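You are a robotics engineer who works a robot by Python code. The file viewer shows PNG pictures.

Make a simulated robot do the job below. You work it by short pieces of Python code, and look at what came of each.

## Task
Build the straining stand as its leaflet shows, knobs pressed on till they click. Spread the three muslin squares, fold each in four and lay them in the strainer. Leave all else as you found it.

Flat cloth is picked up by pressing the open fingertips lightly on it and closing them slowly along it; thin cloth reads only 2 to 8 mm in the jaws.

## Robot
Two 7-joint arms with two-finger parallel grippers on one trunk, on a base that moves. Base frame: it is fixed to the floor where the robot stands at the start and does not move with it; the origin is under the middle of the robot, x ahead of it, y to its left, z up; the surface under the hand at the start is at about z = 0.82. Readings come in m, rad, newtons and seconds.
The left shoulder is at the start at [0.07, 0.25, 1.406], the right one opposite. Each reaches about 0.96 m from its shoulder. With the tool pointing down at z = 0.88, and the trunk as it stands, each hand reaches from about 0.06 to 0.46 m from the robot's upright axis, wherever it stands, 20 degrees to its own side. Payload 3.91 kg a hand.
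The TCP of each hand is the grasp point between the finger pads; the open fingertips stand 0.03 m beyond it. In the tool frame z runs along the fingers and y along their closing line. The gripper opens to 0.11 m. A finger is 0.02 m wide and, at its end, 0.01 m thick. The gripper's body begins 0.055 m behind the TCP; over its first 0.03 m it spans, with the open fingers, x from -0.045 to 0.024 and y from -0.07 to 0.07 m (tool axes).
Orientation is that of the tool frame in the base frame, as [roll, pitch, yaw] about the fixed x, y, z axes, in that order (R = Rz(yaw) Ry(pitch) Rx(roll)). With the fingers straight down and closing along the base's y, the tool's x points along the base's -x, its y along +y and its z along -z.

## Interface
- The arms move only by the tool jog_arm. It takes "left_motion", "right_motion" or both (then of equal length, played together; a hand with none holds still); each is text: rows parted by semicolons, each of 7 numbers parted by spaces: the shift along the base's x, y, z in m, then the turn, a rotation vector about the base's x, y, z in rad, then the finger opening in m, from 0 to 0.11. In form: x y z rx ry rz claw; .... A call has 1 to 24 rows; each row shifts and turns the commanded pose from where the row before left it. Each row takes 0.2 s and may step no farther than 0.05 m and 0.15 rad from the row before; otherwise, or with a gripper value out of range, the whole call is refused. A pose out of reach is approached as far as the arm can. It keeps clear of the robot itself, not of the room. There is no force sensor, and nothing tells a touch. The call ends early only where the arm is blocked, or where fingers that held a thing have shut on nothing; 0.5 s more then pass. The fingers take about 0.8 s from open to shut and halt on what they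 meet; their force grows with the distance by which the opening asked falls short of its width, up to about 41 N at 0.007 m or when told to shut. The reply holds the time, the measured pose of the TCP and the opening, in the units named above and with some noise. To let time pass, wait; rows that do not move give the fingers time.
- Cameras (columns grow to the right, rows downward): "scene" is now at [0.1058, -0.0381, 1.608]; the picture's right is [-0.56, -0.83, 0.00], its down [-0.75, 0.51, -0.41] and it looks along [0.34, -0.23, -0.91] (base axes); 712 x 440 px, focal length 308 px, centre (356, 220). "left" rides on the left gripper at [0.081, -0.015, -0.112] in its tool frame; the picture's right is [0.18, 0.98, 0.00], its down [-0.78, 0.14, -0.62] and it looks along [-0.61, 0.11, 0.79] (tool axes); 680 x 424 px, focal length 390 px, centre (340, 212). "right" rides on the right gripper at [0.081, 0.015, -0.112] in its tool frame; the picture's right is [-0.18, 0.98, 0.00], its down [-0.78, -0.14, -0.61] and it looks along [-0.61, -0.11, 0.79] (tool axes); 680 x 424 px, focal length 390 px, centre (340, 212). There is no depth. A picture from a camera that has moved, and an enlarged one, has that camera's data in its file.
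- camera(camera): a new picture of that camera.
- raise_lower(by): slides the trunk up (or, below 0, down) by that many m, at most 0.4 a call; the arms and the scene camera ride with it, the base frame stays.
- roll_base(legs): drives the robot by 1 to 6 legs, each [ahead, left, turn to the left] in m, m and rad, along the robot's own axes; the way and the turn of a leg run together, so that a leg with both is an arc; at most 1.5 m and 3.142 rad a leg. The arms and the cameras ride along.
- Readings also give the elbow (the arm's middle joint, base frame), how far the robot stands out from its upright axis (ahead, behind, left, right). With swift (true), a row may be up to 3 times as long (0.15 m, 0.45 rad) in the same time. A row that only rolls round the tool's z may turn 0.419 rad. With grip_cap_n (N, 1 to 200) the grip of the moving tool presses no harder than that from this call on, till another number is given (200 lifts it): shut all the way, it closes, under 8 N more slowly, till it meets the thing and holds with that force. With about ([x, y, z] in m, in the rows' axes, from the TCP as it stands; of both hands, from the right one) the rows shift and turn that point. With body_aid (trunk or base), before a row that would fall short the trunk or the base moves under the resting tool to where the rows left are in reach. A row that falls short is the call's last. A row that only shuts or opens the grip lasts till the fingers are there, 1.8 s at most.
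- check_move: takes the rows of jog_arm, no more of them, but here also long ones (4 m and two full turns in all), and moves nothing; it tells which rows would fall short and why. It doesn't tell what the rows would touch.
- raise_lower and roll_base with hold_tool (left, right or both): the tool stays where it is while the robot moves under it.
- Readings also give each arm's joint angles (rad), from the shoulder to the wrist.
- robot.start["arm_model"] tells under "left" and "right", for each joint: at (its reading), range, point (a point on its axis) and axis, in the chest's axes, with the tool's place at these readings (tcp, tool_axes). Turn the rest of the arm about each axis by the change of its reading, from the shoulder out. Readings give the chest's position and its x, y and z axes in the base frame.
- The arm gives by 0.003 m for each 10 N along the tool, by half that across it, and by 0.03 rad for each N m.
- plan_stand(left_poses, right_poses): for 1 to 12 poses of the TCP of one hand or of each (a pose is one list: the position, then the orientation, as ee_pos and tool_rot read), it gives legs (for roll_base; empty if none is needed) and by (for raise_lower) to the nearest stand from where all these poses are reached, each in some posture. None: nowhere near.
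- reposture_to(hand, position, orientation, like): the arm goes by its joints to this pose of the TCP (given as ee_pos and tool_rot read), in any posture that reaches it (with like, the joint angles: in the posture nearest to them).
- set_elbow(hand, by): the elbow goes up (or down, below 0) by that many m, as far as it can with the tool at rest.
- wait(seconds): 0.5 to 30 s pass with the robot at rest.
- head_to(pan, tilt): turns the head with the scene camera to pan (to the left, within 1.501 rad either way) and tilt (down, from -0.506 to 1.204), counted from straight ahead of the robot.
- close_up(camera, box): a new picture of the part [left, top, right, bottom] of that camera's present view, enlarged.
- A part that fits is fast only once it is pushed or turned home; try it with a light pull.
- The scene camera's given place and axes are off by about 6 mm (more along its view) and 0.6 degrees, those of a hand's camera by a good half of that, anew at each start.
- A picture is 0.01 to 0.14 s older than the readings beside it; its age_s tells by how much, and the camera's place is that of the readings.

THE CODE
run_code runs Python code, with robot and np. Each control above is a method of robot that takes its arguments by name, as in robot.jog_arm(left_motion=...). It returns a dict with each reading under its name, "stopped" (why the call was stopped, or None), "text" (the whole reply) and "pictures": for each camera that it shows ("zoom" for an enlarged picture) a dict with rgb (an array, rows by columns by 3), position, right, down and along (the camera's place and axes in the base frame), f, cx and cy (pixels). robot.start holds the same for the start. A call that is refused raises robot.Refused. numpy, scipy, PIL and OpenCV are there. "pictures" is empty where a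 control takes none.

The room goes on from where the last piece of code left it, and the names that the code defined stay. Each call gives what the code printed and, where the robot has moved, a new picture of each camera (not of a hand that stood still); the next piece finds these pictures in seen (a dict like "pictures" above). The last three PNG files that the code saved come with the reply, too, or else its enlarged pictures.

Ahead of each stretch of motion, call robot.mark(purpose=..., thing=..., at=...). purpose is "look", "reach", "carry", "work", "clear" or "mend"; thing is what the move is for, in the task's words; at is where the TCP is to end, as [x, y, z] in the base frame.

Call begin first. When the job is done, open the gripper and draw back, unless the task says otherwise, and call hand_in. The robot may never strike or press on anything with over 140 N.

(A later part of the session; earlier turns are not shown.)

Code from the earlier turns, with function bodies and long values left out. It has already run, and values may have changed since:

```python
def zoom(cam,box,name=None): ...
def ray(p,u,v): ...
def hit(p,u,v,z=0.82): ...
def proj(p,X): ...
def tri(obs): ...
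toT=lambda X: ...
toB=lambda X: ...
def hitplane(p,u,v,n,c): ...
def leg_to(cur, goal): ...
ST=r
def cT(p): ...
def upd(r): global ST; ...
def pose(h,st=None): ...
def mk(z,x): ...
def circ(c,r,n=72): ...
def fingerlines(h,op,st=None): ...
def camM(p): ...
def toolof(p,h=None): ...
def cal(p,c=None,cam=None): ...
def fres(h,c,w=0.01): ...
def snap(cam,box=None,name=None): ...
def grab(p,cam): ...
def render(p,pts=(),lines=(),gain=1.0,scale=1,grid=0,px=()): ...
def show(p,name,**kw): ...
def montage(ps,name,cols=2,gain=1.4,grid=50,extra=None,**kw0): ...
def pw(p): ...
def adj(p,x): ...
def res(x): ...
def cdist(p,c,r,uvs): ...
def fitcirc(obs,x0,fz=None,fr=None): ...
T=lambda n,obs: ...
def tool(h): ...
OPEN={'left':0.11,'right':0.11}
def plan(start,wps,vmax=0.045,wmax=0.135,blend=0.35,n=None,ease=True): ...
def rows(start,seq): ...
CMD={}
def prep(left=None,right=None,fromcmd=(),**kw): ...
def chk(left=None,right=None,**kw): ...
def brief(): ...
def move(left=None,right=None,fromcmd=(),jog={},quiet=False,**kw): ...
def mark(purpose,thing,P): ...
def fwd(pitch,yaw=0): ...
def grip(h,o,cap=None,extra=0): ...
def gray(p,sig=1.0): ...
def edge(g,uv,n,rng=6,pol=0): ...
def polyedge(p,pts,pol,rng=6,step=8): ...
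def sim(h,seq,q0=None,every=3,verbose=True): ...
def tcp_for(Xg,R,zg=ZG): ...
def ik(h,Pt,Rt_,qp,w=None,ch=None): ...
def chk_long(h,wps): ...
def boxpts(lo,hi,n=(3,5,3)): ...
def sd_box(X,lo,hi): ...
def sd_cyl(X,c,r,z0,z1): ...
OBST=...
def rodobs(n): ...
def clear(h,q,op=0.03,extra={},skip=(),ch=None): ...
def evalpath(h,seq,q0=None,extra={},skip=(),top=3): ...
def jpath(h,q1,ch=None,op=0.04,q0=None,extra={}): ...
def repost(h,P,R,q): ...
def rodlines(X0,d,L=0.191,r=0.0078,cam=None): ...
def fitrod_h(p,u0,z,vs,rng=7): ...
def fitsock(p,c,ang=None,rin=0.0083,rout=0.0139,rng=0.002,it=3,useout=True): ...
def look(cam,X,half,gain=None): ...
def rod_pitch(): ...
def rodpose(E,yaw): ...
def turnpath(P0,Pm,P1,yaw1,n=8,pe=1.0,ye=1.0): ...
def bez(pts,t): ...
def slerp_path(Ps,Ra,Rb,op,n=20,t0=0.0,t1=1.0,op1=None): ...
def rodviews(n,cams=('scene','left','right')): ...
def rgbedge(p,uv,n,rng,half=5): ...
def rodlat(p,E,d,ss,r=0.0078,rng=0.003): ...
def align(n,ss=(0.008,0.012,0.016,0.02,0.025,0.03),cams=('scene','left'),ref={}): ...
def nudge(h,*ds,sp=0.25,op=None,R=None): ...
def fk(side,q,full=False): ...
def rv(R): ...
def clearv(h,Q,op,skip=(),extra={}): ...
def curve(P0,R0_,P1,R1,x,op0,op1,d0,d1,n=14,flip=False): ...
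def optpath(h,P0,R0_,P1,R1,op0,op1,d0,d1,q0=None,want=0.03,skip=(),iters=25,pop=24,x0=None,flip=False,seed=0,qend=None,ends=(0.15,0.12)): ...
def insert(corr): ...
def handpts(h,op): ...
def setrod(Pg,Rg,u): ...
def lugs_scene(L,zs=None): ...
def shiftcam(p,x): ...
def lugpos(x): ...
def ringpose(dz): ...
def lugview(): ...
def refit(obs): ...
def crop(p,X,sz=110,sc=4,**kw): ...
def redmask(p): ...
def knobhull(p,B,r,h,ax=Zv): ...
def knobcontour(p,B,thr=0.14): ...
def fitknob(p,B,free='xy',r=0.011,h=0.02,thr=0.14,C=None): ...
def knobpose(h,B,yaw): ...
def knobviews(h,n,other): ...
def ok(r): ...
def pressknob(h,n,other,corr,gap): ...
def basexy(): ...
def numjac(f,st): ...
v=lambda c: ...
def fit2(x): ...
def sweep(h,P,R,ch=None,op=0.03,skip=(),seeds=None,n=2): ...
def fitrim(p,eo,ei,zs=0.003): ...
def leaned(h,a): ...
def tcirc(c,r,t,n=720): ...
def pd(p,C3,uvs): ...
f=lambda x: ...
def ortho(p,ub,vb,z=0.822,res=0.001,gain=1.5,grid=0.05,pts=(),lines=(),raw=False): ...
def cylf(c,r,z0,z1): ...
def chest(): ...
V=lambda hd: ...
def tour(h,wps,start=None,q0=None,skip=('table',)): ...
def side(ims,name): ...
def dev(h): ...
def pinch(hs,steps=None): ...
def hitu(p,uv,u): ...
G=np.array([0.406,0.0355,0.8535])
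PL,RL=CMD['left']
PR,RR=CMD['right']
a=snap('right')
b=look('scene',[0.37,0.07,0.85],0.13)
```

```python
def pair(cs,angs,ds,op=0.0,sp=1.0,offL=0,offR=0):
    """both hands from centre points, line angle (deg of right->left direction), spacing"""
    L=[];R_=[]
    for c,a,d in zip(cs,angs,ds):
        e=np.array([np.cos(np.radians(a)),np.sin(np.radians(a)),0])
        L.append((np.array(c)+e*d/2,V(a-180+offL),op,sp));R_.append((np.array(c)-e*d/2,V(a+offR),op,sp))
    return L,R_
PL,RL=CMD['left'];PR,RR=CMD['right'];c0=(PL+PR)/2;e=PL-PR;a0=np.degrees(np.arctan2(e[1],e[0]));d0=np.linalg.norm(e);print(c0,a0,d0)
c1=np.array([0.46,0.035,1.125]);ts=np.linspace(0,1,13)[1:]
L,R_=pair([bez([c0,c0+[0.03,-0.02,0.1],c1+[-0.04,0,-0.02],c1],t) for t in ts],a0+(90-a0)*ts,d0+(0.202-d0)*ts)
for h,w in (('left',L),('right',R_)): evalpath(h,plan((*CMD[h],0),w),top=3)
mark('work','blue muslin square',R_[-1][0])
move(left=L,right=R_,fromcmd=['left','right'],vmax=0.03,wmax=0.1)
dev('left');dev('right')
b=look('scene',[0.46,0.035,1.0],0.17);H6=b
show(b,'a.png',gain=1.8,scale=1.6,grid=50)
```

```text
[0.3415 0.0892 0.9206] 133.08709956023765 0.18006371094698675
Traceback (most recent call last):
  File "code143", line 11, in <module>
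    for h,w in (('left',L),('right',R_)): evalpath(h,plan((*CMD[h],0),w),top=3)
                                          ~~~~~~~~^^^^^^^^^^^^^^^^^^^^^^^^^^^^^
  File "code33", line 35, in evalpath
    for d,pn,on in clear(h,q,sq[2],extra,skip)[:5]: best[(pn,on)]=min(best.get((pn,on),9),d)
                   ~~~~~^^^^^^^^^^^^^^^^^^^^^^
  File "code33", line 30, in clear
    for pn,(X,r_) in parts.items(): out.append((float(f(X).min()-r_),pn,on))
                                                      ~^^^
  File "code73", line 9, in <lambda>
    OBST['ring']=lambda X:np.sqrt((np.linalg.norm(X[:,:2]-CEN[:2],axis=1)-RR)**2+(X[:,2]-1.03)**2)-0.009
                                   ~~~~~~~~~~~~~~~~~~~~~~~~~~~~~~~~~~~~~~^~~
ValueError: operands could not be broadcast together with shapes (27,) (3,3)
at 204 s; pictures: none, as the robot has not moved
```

```python
OBST['ring']=lambda X:np.sqrt((np.linalg.norm(X[:,:2]-np.array([0.3635,-0.405]),axis=1)-0.1217)**2+(X[:,2]-1.03)**2)-0.009
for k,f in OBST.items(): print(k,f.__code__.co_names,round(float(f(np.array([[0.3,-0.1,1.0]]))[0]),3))
for h,w in (('left',L),('right',R_)): evalpath(h,plan((*CMD[h],0),w),top=3)
```

```text
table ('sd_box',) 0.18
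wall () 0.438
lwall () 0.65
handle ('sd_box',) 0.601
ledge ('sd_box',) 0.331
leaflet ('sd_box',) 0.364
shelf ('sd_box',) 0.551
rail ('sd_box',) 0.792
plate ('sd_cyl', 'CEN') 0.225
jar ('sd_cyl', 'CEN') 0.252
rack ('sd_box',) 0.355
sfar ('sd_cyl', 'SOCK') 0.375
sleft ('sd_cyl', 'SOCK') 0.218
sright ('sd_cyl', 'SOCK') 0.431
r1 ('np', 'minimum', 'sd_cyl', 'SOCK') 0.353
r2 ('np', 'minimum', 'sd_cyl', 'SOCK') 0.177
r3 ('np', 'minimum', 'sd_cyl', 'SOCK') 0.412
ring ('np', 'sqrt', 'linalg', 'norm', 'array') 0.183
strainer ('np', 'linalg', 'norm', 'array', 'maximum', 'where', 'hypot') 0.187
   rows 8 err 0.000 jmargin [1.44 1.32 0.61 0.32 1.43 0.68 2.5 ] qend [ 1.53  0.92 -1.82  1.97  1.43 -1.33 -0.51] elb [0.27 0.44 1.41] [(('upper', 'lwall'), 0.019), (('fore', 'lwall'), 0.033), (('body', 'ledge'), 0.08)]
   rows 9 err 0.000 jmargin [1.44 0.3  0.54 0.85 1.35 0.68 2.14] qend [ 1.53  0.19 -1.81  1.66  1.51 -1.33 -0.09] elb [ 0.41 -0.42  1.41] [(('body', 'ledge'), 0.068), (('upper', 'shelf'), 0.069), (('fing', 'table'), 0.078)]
at 204 s; pictures: none, as the robot has not moved
```

```python
c1=np.array([0.46,0.02,1.125])
L,R_=pair([bez([c0,c0+[0.05,-0.07,0.08],c1+[-0.03,0,-0.04],c1],t) for t in ts],a0+(90-a0)*ts,d0+(0.202-d0)*ts)
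for h,w in (('left',L),('right',R_)): evalpath(h,plan((*CMD[h],0),w),top=3)
mark('work','blue muslin square',R_[-1][0])
move(left=L,right=R_,fromcmd=['left','right'],vmax=0.03,wmax=0.1)
dev('left');dev('right')
b=look('scene',[0.46,0.02,1.0],0.17);H6=b
show(b,'a.png',gain=1.8,scale=1.6,grid=50)
```

```text
rows 8 err 0.000 jmargin [1.44 1.29 0.61 0.37 1.43 0.68 2.49] qend [ 1.53  0.89 -1.81  1.97  1.43 -1.33 -0.47] elb [0.28 0.43 1.41] [(('upper', 'lwall'), 0.028), (('fore', 'lwall'), 0.042), (('body', 'ledge'), 0.074)]
   rows 9 err 0.000 jmargin [1.43 0.3  0.54 0.82 1.35 0.69 2.14] qend [ 1.54  0.22 -1.82  1.69  1.51 -1.32 -0.09] elb [ 0.41 -0.44  1.41] [(('upper', 'shelf'), 0.066), (('body', 'ledge'), 0.068), (('fing', 'table'), 0.077)]
12 rows, t 207.4
left [0.46   0.1197 1.1248] z [-0.0085 -0.0061 -0.9999] x [-0.0089  0.9999 -0.006 ] open 0.0017 q [1.513, 0.895, -1.792, 1.972, 1.436, -1.34, -0.466] elb [0.275  0.4291 1.4051]
right [ 0.4596 -0.0815  1.125 ] z [ 0.0021  0.0019 -1.    ] x [ 0.0024 -1.     -0.0019] open 0.0019 q [1.548, 0.218, -1.824, 1.703, 1.508, -1.314, -0.075] elb [ 0.4068 -0.4393  1.411 ]
left meas-cmd mm [-0.1 -1.2 -0.2] rot [-0.006  0.009  0.009] open 0.0017 z 1.1248
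right meas-cmd mm [-0.4 -0.5 -0. ] rot [ 0.002 -0.002  0.003] open 0.0019 z 1.125
at 209 s; pictures: scene, right, left, a.png
```

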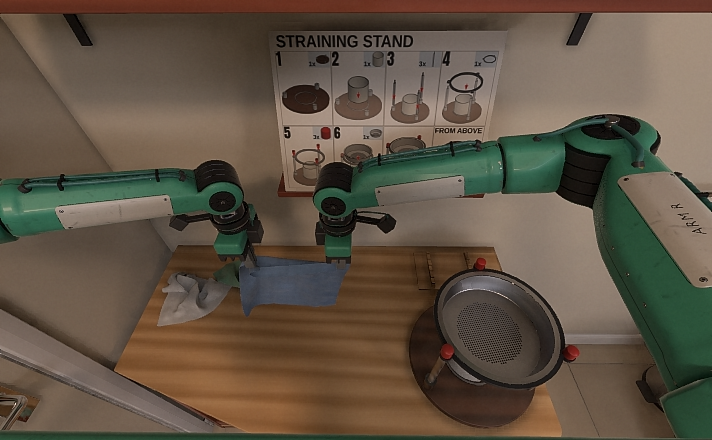

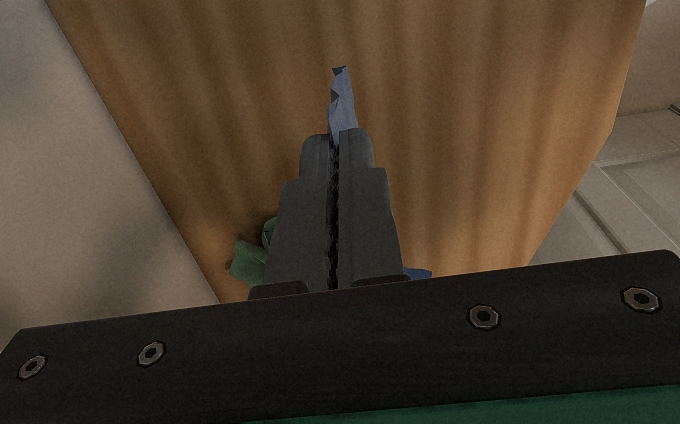

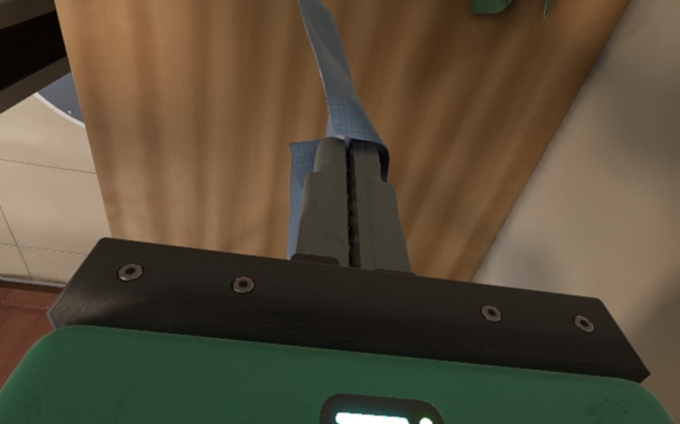

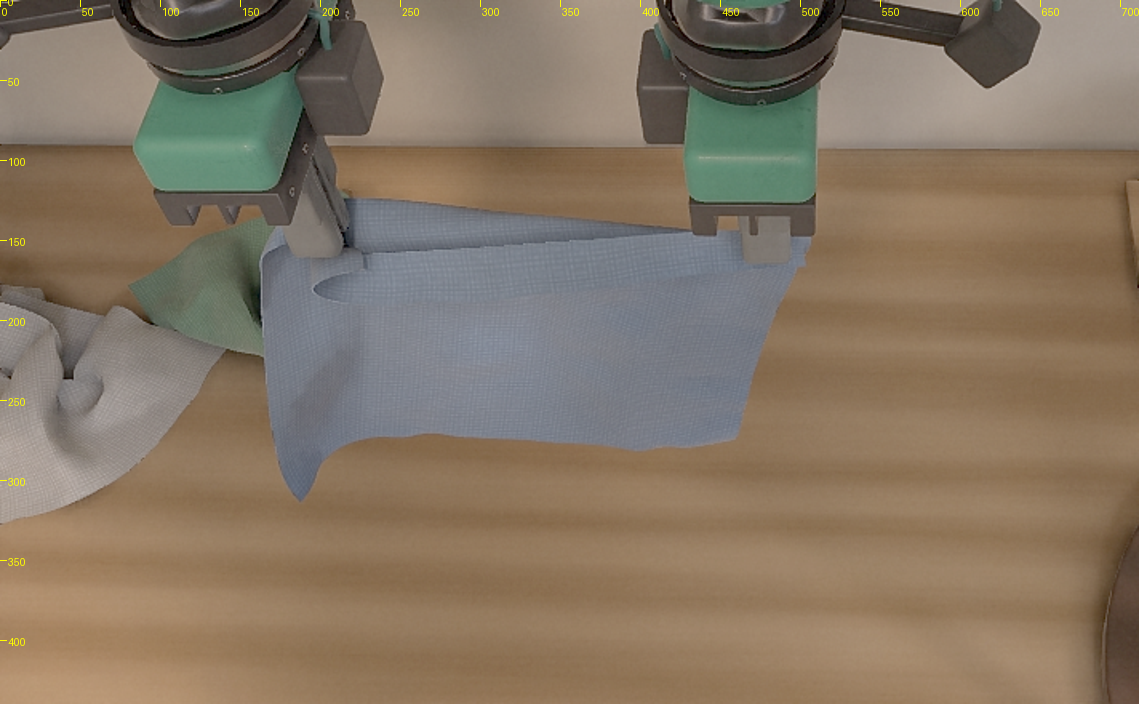

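```python
H6=look('scene',[0.46,0.02,1.0],0.17);pr=snap('right');pl=snap('left')
print('B',tri([(H6,(460,272)),(pr,(339,67))]))
for uv in [(460,272),(400,280),(270,270),(215,276),(200,288),(187,312)]: print(uv,hit(H6,*uv,0.885).round(3),hit(H6,*uv,0.90).round(3))
print(tri([(H6,(187,312)),(pr,(432,272))]))
montage([H6,snap('right',[300,200,480,312]),snap('left',[240,0,440,125]),snap('left',[240,110,440,235])],'a.png',gain=1.8)
```

```text
B (array([ 0.4652, -0.0547,  0.908 ]), [array([-0.2, -0.2]), array([ 0. , -0.3])])
(460, 272) [ 0.477 -0.053  0.885] [ 0.469 -0.054  0.9  ]
(400, 280) [ 0.469 -0.001  0.885] [ 0.461 -0.004  0.9  ]
(270, 270) [0.477 0.114 0.885] [0.469 0.109 0.9  ]
(215, 276) [0.471 0.161 0.885] [0.463 0.155 0.9  ]
(200, 288) [0.46  0.171 0.885] [0.452 0.165 0.9  ]
(187, 312) [0.438 0.177 0.885] [0.431 0.171 0.9  ]
(array([0.4076, 0.1523, 0.9476]), [array([0.4, 0.6]), array([-0.3,  0.5])])
at 209 s; pictures: a.png
```

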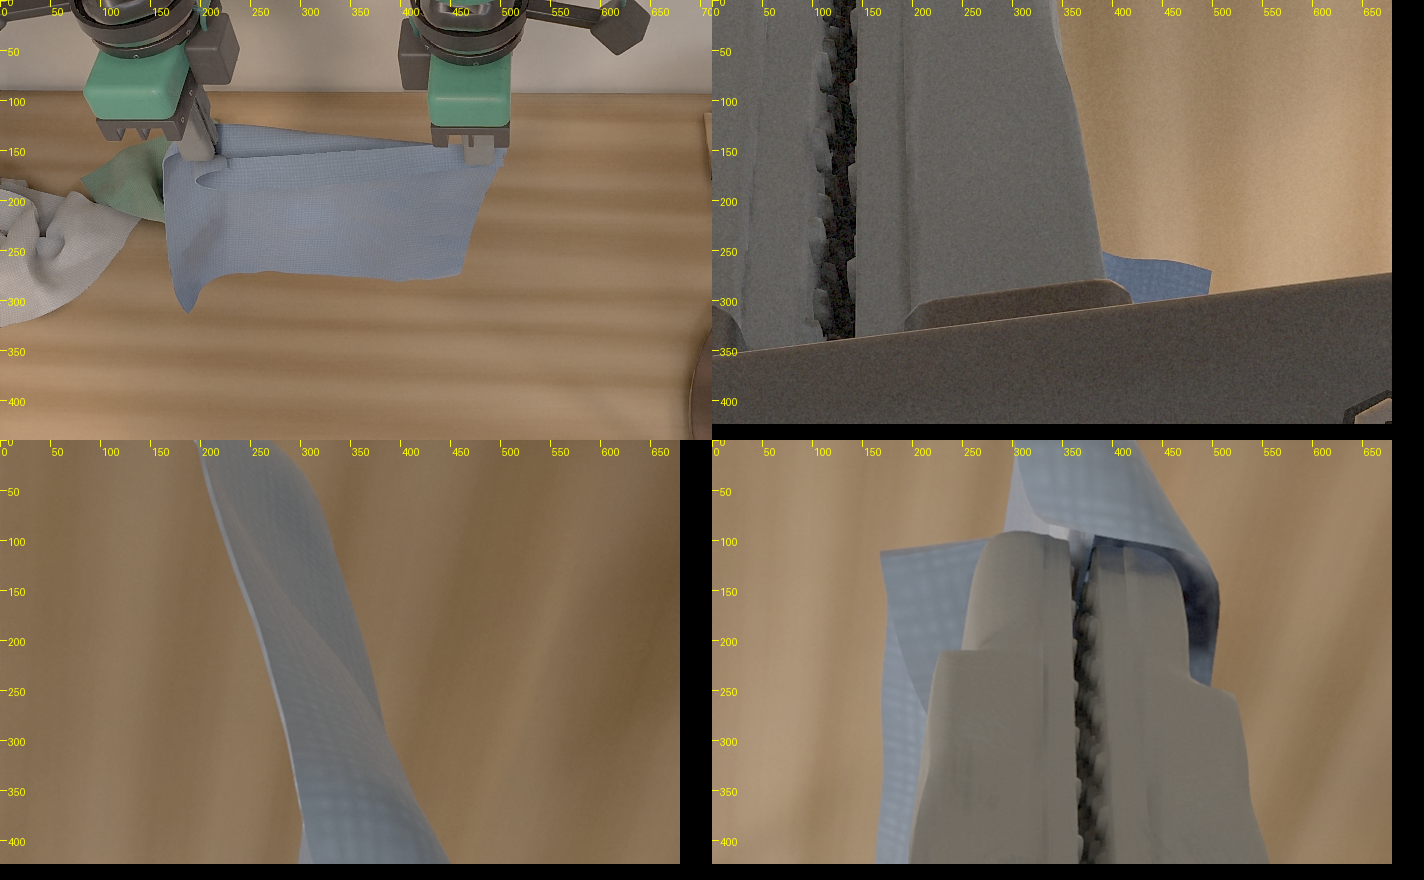

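```python
cA=np.array([0.495,0.02,1.062]);cB=np.array([0.305,0.025,0.860])
cs=[np.array([0.485,0.02,1.10]),cA]+[bez([cA,cA+[-0.06,0,-0.07],cB+[0.07,0,0.04],cB],t) for t in ts]
an=[90,90]+list(90-10*ts)
L,R_=pair(cs,an,[0.202]*14,sp=0.65)
for h,w in (('left',L),('right',R_)): evalpath(h,plan((*CMD[h],0),w),top=3,skip=('table',))
mark('work','blue muslin square',R_[-1][0])
move(left=L,right=R_,fromcmd=['left','right'])
H7=snap('scene',[205,300,385,415]);pl=snap('left');pr=snap('right')
ortho(H7,(0.2,0.54),(-0.14,0.24),z=0.822,res=0.0005,grid=0.02,gain=2.0).save('a.png')
```

```text
rows 13 err 0.000 jmargin [1.47 1.22 0.53 0.59 1.44 0.69 2.46] qend [ 1.05  0.82 -2.04  1.89  0.84 -0.96 -0.35] elb [0.26 0.41 1.27] [(('body', 'ledge'), 0.044), (('wrist', 'ledge'), 0.058), (('upper', 'lwall'), 0.062)]
   rows 14 err 0.000 jmargin [1.44 0.5  0.45 0.85 1.36 0.71 2.54] qend [ 1.09  0.1  -2.12  1.66  0.96 -1.09  0.46] elb [ 0.36 -0.39  1.23] [(('body', 'ledge'), 0.034), (('wrist', 'ledge'), 0.044), (('fore', 'r2'), 0.046)]
14 rows, t 212.3
left [0.3224 0.1231 0.8595] z [-0.0067 -0.004  -1.    ] x [ 0.1656  0.9862 -0.005 ] open 0.0017 q [1.058, 0.819, -2.046, 1.887, 0.85, -0.955, -0.342] elb [0.2549 0.4083 1.2771]
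right [ 0.2869 -0.0754  0.8597] z [-0.0001  0.0014 -1.    ] x [-0.1707 -0.9853 -0.0013] open 0.0019 q [1.08, 0.098, -2.115, 1.667, 0.955, -1.103, 0.463] elb [ 0.3605 -0.3935  1.228 ]
at 212 s; pictures: scene, right, left, a.png
```

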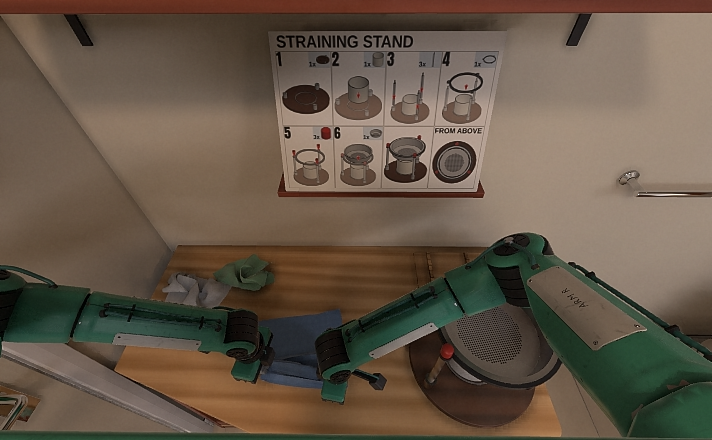

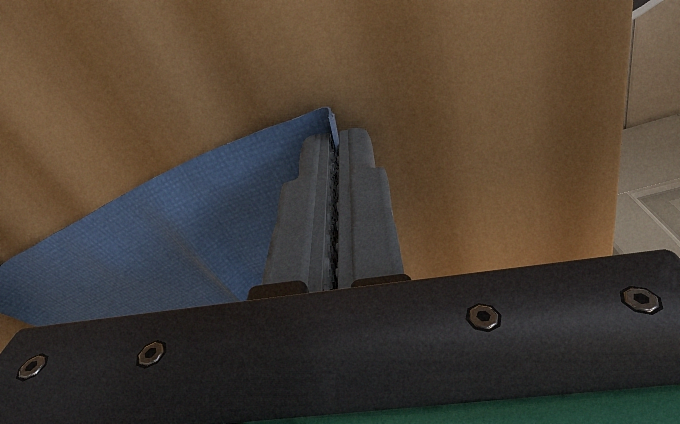

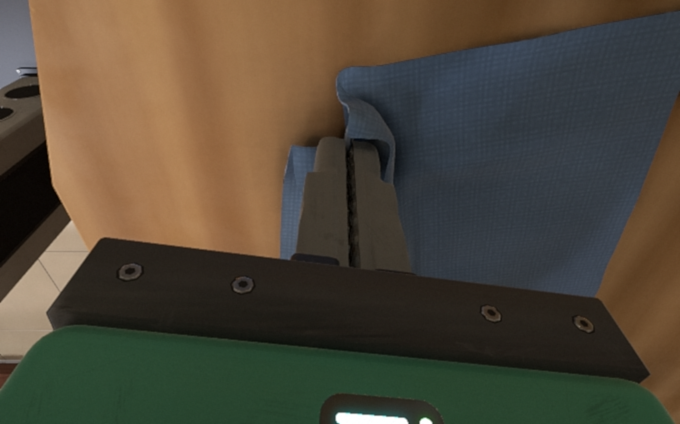

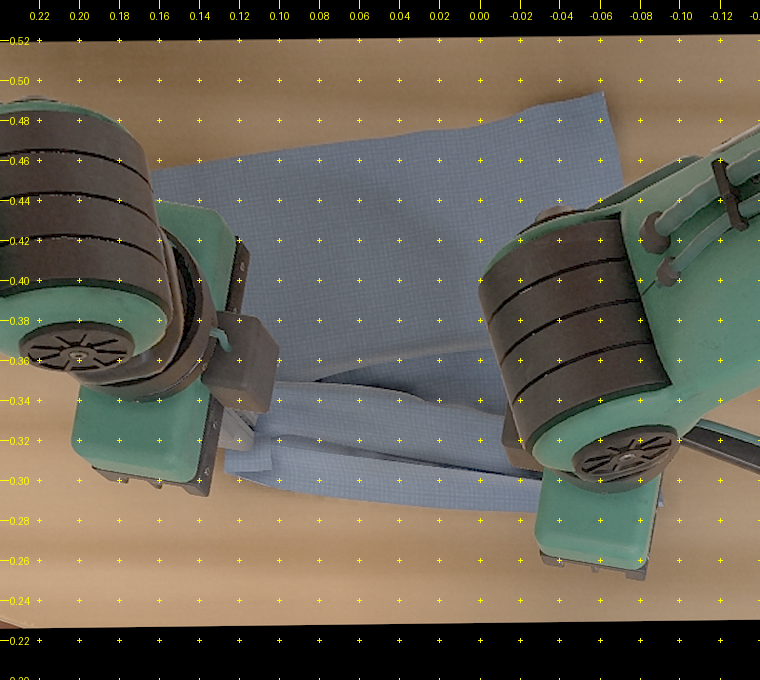

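```python
PL,RL=CMD['left']
mark('clear','blue muslin square',PL+[-0.02,0,0.05])
move(left=[(PL,RL,0.012),(PL+[0,0,0.004],RL,0.022,0.5),(PL+[-0.004,0,0.03],RL,0.03),(PL+[-0.025,0.012,0.05],RL,0.036)],fromcmd=['left'],ease=False,n=5)
H8=look('scene',[0.31,0.10,0.83],0.07);pl=look('left',[0.31,0.12,0.83],0.06)
montage([H8,pl],'a.png',gain=1.8)
```

```text
5 rows, t 214.0
left [0.2969 0.1357 0.91  ] z [-0.0026  0.0006 -1.    ] x [0.168  0.9858 0.0001] open 0.0358 q [1.107, 0.927, -2.042, 2.065, 0.827, -1.038, -0.319] elb [0.2334 0.4377 1.3029]
right [ 0.2867 -0.0753  0.8599] z [ 0.0002  0.001  -1.    ] x [-0.1706 -0.9853 -0.001 ] open 0.0019 q [1.08, 0.098, -2.115, 1.667, 0.955, -1.103, 0.463] elb [ 0.3605 -0.3935  1.228 ]
at 214 s; pictures: scene, left, a.png
```

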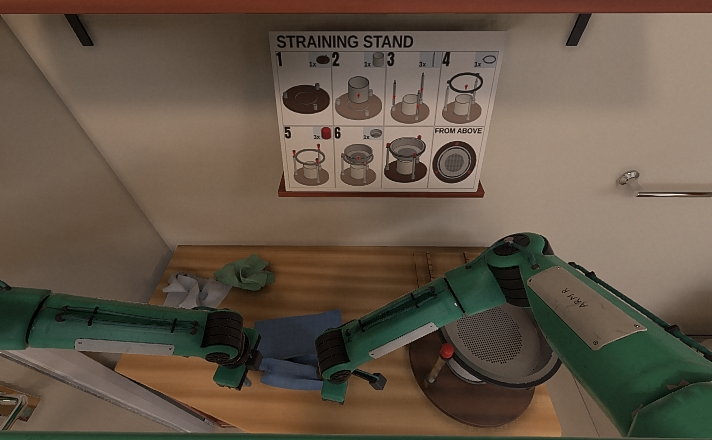

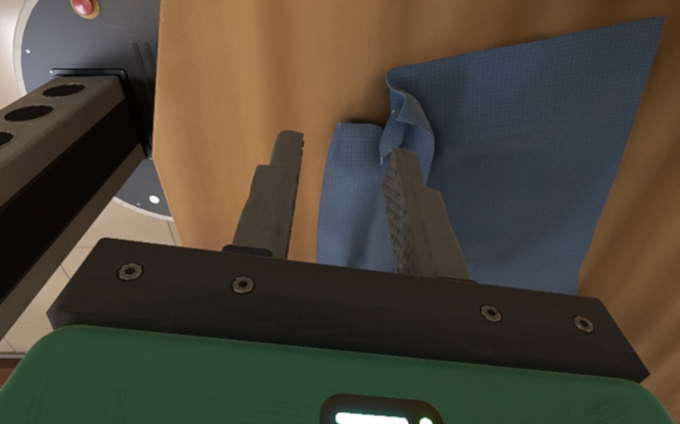

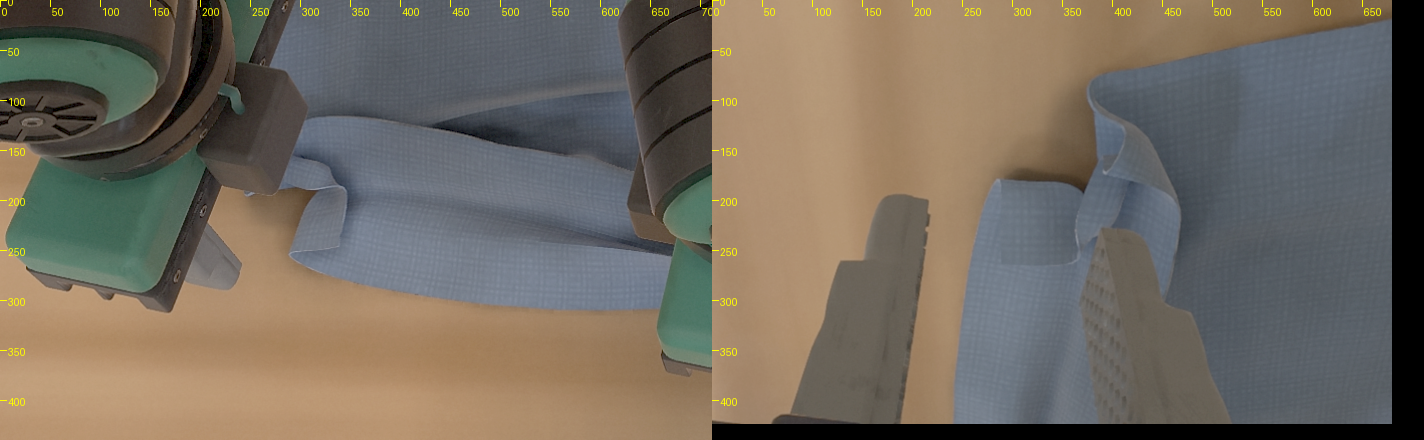

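```python
a=look('scene',[0.315,0.115,0.83],0.035);b=look('left',[0.315,0.12,0.83],0.03)
montage([a,b],'a.png',gain=1.8,cols=1,scale=1.4)
print('C',tri([(H8,(340,247)),(pl,(289,264))]))
print('fold',tri([(H8,(290,256)),(pl,(285,180))]))
print('pleat',tri([(H8,(345,190)),(pl,(366,258))]))
print('edge',tri([(H8,(246,194)),(pl,(378,88))]))
```

```text
C (array([0.2971, 0.1037, 0.8327]), [array([-1.8,  4.4]), array([5.4, 2. ])])
fold (array([0.2959, 0.126 , 0.8237]), [array([-2.1,  4.4]), array([5.7, 2.3])])
pleat (array([0.3193, 0.106 , 0.8325]), [array([-1. ,  3.3]), array([4.2, 1.3])])
edge (array([0.3208, 0.151 , 0.8196]), [array([-1.5,  3.9]), array([5.5, 1.9])])
at 214 s; pictures: a.png
```

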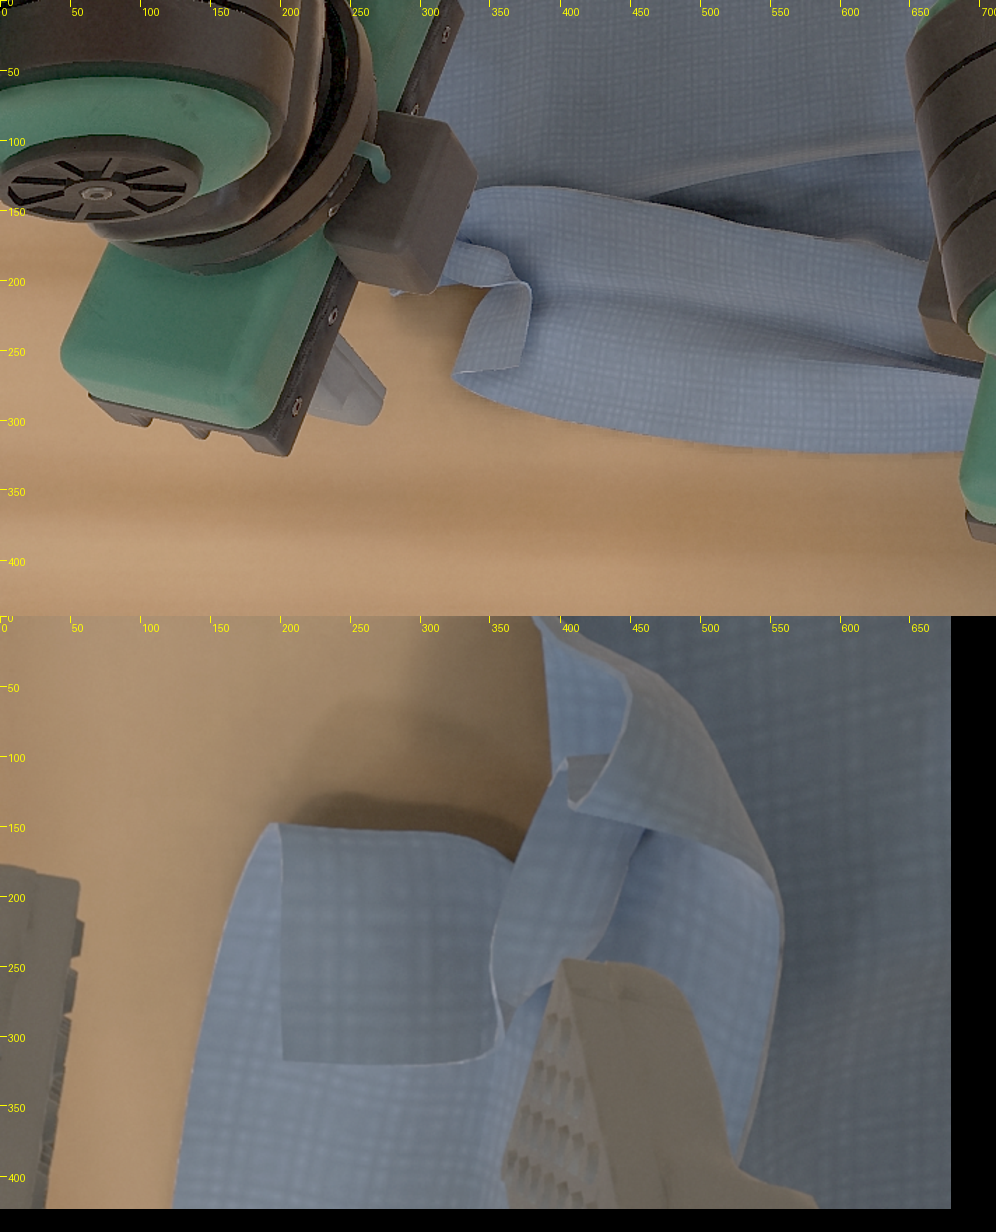

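```python
for uv in [(350,286),(400,296),(500,306)]: print(hit(H8,*uv,0.822).round(4))
G=np.array([0.304,0.086,0.848]);RG=V(-95)
P0,R0_=CMD['left']
w=[(G+[0,0.008,0.04],RG,0.028),(G+[0,0,0.012],RG,0.028,0.6),(G,RG,0.028,0.2)]
print(np.linalg.norm(G-tool('right')[0]))
mark('reach','blue muslin square',G)
move(left=w,quiet=True);dev('left')
a=snap('left',[200,50,480,225]);b=look('scene',G-[0,0,0.02],0.05)
montage([a,b],'a.png',gain=1.8)
```

```text
[0.2872 0.0991 0.822 ]
[0.2838 0.0781 0.822 ]
[0.2806 0.037  0.822 ]
0.16262613423267436
left meas-cmd mm [ 0.1 -0.4  1.4] rot [-0.001  0.003 -0.005] open 0.0276 z 0.8494
at 215 s; pictures: scene, left, a.png
```

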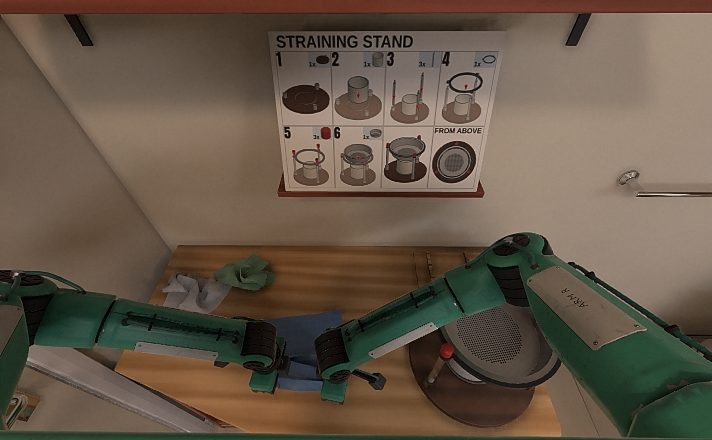

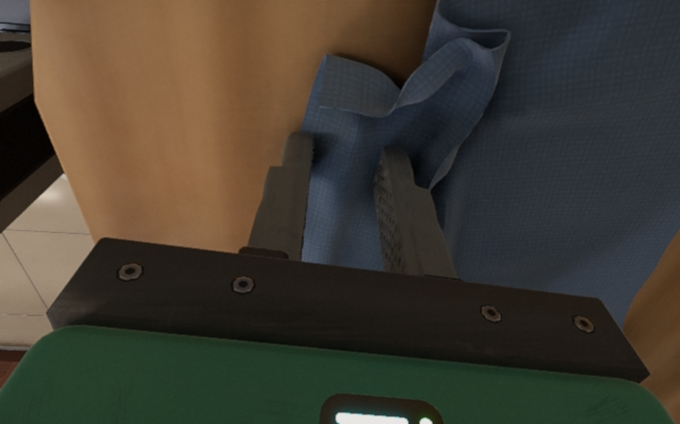

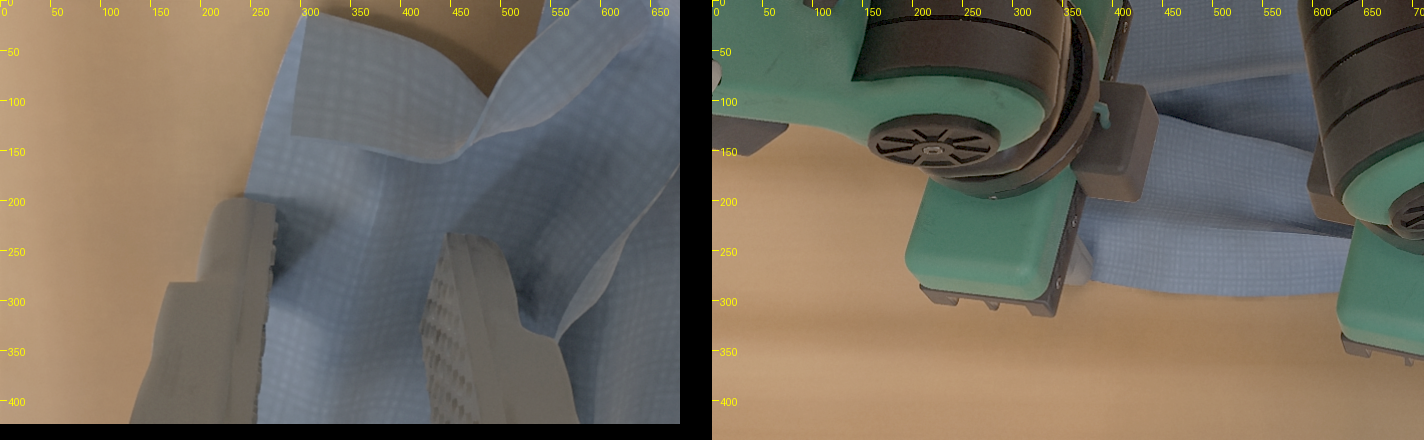

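```python
pinch('left')
PL,RL=CMD['left'];PR,RR=CMD['right']
print(np.linalg.norm((PL-PR)[:2]))
if ST['left_opening']>0.001:
    c0=(PL+PR)/2
    L=[(PL+[0,0,0.015],RL,0,0.4),(np.array([0.315,0.085,0.93]),V(-90),0,0.7),(np.array([0.37,0.08,1.01]),V(-90),0,0.7)]
    R_=[(PR+[0,0,0.008],RR,0,0.4*8/15),(np.array([0.315,-0.08,0.93]),V(90),0,0.7),(np.array([0.37,-0.085,1.01]),V(90),0,0.7)]
    for h,w in (('left',L),('right',R_)): evalpath(h,plan((*CMD[h],0),w),top=3,skip=('table',))
    mark('work','blue muslin square',L[-1][0])
    move(left=L,right=R_,fromcmd=['left','right']);dev('left');dev('right')
    H9=look('scene',[0.39,0.03,0.9],0.15)
    show(H9,'a.png',gain=1.8,scale=1.5,grid=50)
```

```text
left meas-cmd mm [ 0.8 -0.8  1.3] rot [-0.003  0.001 -0.004] open 0.0022 z 0.8493
t 221.4 None
0.16131560433116104
   rows 8 err 0.000 jmargin [1.7  1.15 0.55 0.43 1.75 0.78 2.79] qend [ 1.27  0.83 -1.88  2.08  1.11 -1.22 -0.21] elb [0.28 0.41 1.33] [(('upper', 'lwall'), 0.074), (('fore', 'lwall'), 0.088), (('upper', 'handle'), 0.143)]
   rows 8 err 0.000 jmargin [1.59 0.5  0.45 0.71 1.6  0.82 2.55] qend [ 1.38  0.19 -1.98  1.81  1.27 -1.19  0.15] elb [ 0.4  -0.43  1.34] [(('fore', 'r2'), 0.048), (('fore', 'strainer'), 0.067), (('fore', 'ring'), 0.069)]
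8 rows, t 223.5
left [0.3702 0.08   1.0098] z [-0.0017 -0.0033 -1.    ] x [ 0.0034  1.     -0.0033] open 0.0022 q [1.269, 0.834, -1.878, 2.087, 1.107, -1.229, -0.209] elb [0.2788 0.4126 1.335 ]
right [ 0.3695 -0.0856  1.0103] z [ 0.0003  0.003  -1.    ] x [-0.0049 -1.     -0.0031] open 0.0019 q [1.386, 0.188, -1.983, 1.82, 1.26, -1.19, 0.166] elb [ 0.4    -0.4283  1.3441]
left meas-cmd mm [ 0.2  0.  -0.2] rot [-0.003  0.002 -0.003] open 0.0022 z 1.0098
right meas-cmd mm [-0.5 -0.6  0.3] rot [ 0.003 -0.    -0.005] open 0.0019 z 1.0103
at 224 s; pictures: scene, right, left, a.png
```

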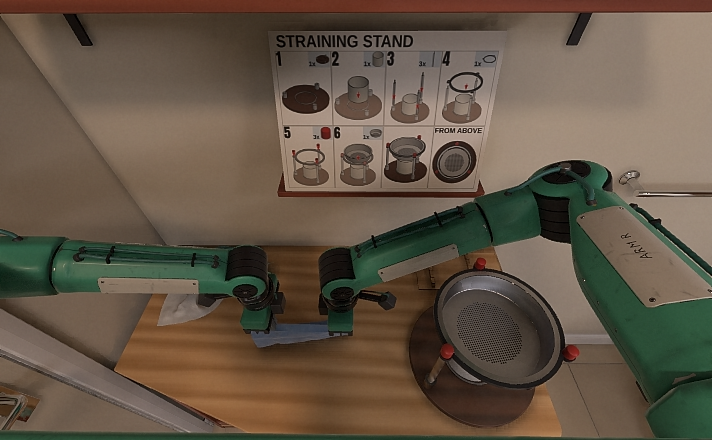

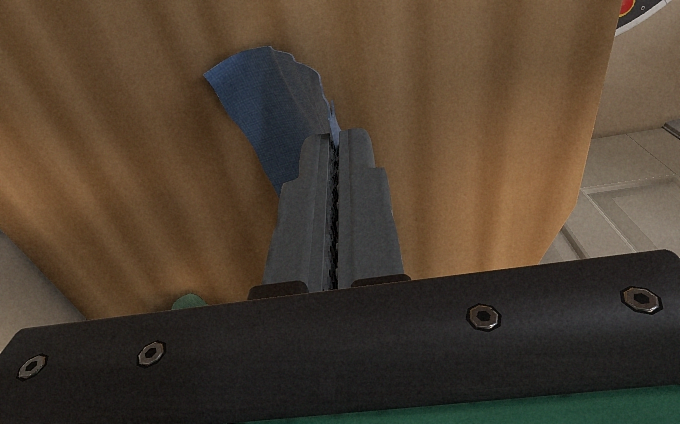

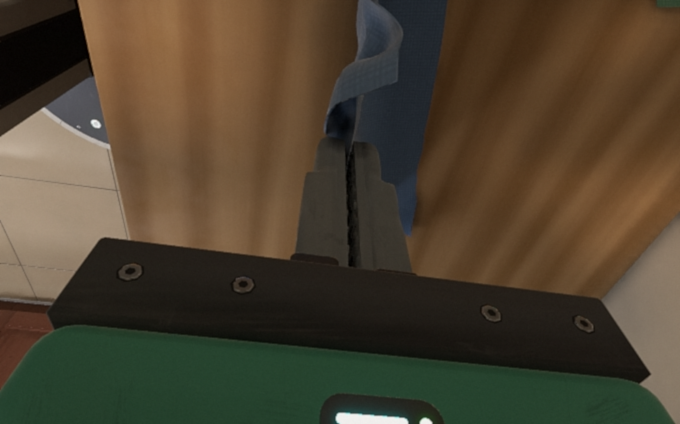

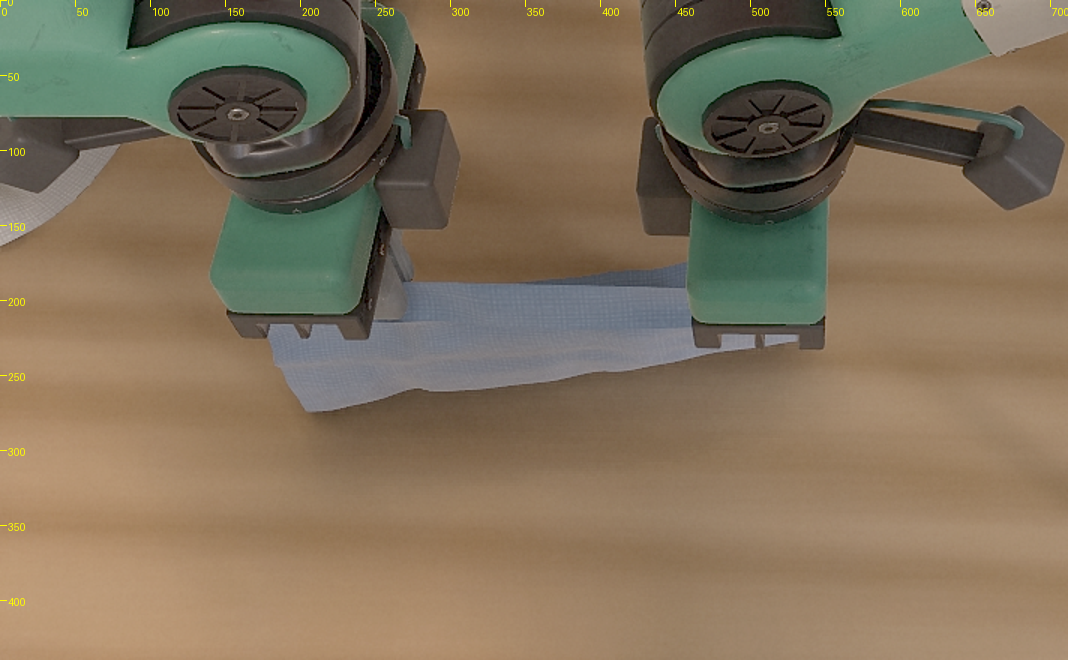

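```python
pr=snap('right');pl=snap('left')
print(hit(pr,204,76,0.822),hit(pr,275,185,0.822),hit(pl,446,2,0.822),hit(pl,412,232,0.822))
montage([snap('left',[270,0,470,125]),snap('right',[180,30,380,155])],'a.png',gain=2)
```

```text
[ 0.471  -0.0796  0.822 ] [0.4479 0.0224 0.822 ] [0.4346 0.1244 0.822 ] [ 0.4698 -0.0813  0.822 ]
at 224 s; pictures: a.png
```

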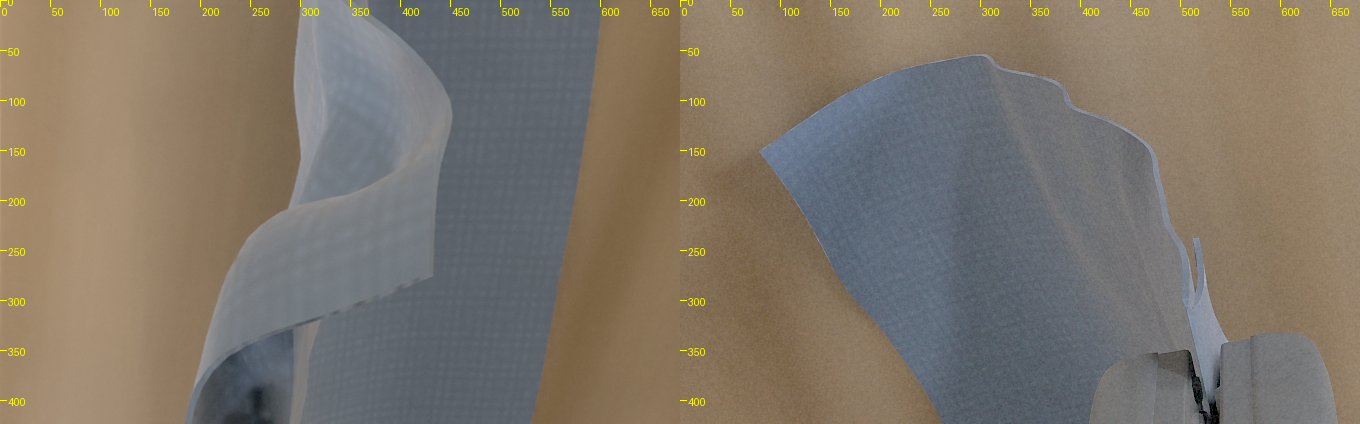

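```python
c0=(CMD['left'][0]+CMD['right'][0])/2
cA=np.array([0.495,0.008,1.085]);cB=np.array([0.272,0.008,0.858])
cs=[bez([c0,c0+[0.02,0,0.09],cA+[-0.03,0,0.03],cA],t) for t in np.linspace(0,1,7)[1:]]+[bez([cA,cA+[-0.06,0,-0.075],cB+[0.08,0,0.05],cB],t) for t in ts]
L,R_=pair(cs,[90]*18,[0.166]*18,sp=0.6)
for h,w in (('left',L),('right',R_)): evalpath(h,plan((*CMD[h],0),w),top=3,skip=('table',))
mark('work','blue muslin square',R_[-1][0])
move(left=L,right=R_,fromcmd=['left','right'])
H7=snap('scene',[205,300,385,415]);pl=snap('left');pr=snap('right')
ortho(H7,(0.2,0.54),(-0.14,0.24),z=0.822,res=0.0005,grid=0.02,gain=2.0).save('a.png')
```

```text
rows 20 err 0.000 jmargin [1.53 1.17 0.56 0.41 1.48 0.68 2.52] qend [ 0.95  0.79 -2.01  1.97  0.71 -1.05 -0.04] elb [0.25 0.4  1.25] [(('body', 'ledge'), 0.037), (('wrist', 'ledge'), 0.05), (('body', 'leaflet'), 0.064)]
   rows 20 err 0.000 jmargin [1.45 0.48 0.4  0.69 1.36 0.73 2.66] qend [ 1.1   0.08 -2.16  1.68  0.95 -1.08  0.34] elb [ 0.36 -0.38  1.23] [(('body', 'ledge'), 0.037), (('fore', 'r2'), 0.047), (('wrist', 'ledge'), 0.047)]
20 rows, t 228.2
left [0.2724 0.09   0.8587] z [-0.0009 -0.0017 -1.    ] x [ 0.0045  1.     -0.0017] open 0.0022 q [0.946, 0.794, -1.997, 1.977, 0.707, -1.056, -0.047] elb [0.2431 0.4012 1.2471]
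right [ 0.2714 -0.0753  0.8581] z [-0.0001  0.0019 -1.    ] x [ 0.003  -1.     -0.0019] open 0.0019 q [1.089, 0.079, -2.154, 1.688, 0.942, -1.091, 0.344] elb [ 0.3615 -0.3862  1.2301]
at 228 s; pictures: scene, right, left, a.png
```

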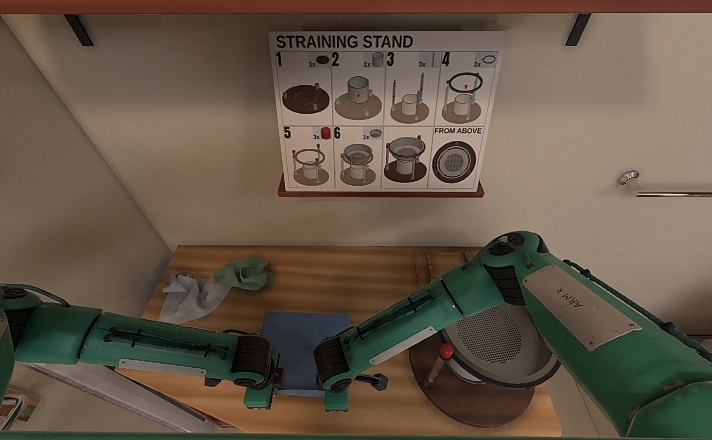

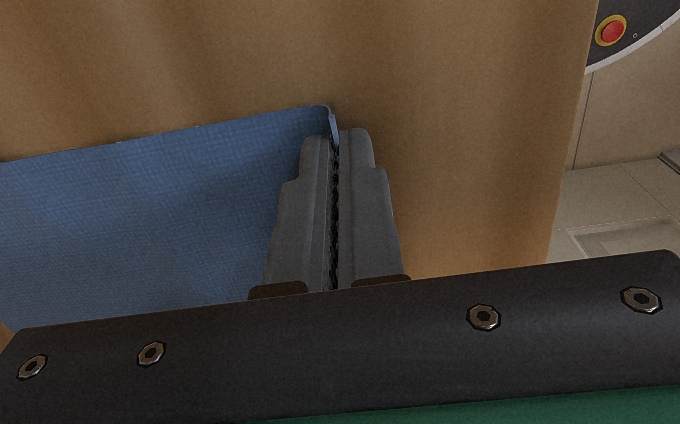

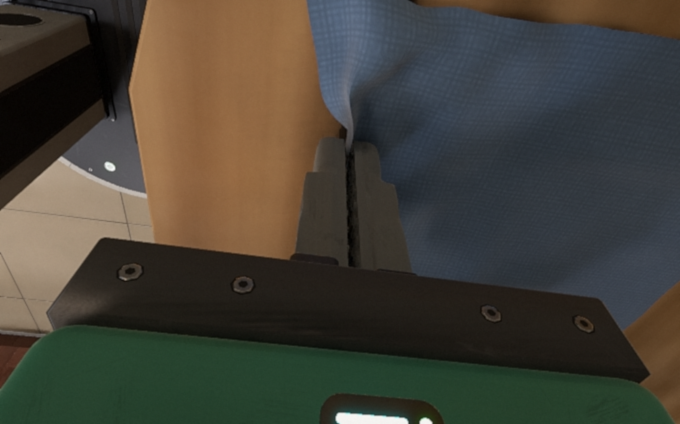

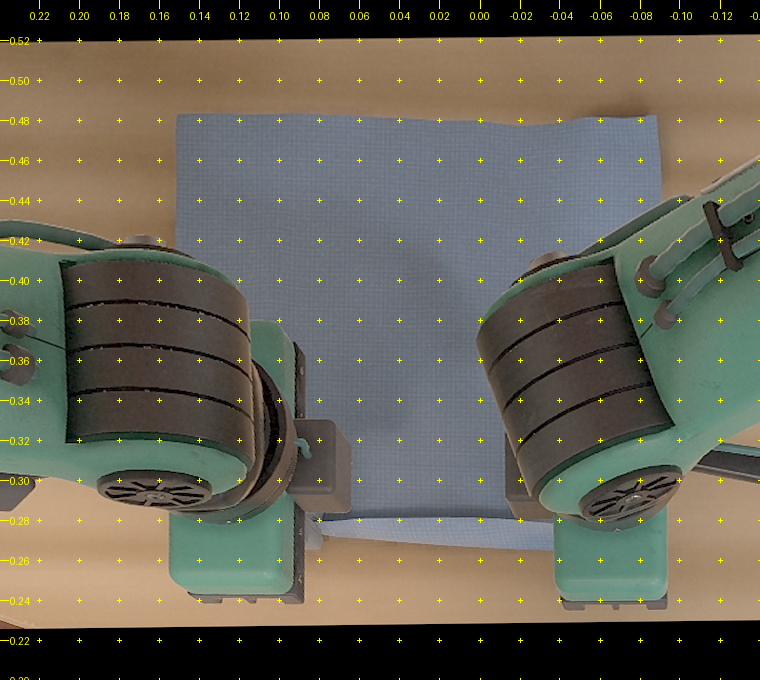

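```python
PL,RL=CMD['left'];PR,RR=CMD['right']
mark('clear','blue muslin square',PR+[-0.01,0,0.05])
L=[(PL+[-0.004,0,0.006],RL,0.0),(PL+[-0.004,0,0.006],RL,0.028),(PL+[-0.005,0,0.012],RL,0.034),(PL+[-0.008,0.01,0.035],RL,0.034),(np.array([0.262,0.13,0.90]),RL,0.034)]
R_=[(PR+[-0.004,0,0.006],RR,0.0),(PR+[-0.004,0,0.006],RR,0.028),(PR+[-0.005,0,0.012],RR,0.034),(PR+[-0.008,0,0.035],RR,0.034),(np.array([0.262,-0.073,0.90]),RR,0.034)]
def rowsmove(left=None,right=None,jog={}):
    """each waypoint is exactly one row (from the commanded pose)"""
    W={h:w for h,w in (('left',left),('right',right)) if w}
    rw={h:rows((*CMD[h],OPEN[h]),[(np.array(a[0],float),a[1],a[2]) for a in w]) for h,w in W.items()}
    r=upd(robot.jog_arm(**{h+'_motion':'; '.join(rw[h]) for h in rw},**jog))
    for h,w in W.items(): OPEN[h]=w[-1][2];CMD[h]=(np.array(w[-1][0],float),w[-1][1])
    if r.get('stopped'):
        print(r['text'])
    print('t',r['time_s']);return r
rowsmove(L,R_);dev('left');dev('right')
H7=snap('scene',[205,300,385,415]);pl=snap('left');pr=snap('right')
side([ortho(q,(0.2,0.52),(-0.13,0.2),z=0.8215,res=0.0007,grid=0.02,gain=2.0) for q in (pl,H7,pr)],'a.png')
```

```text
t 230.5
left meas-cmd mm [ 0.4 -0.3 -0. ] rot [-0.005  0.002 -0.005] open 0.0341 z 0.9
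right meas-cmd mm [-0.5  0.4  0. ] rot [-0.001  0.001  0.003] open 0.0338 z 0.9
at 231 s; pictures: scene, right, left, a.png
```

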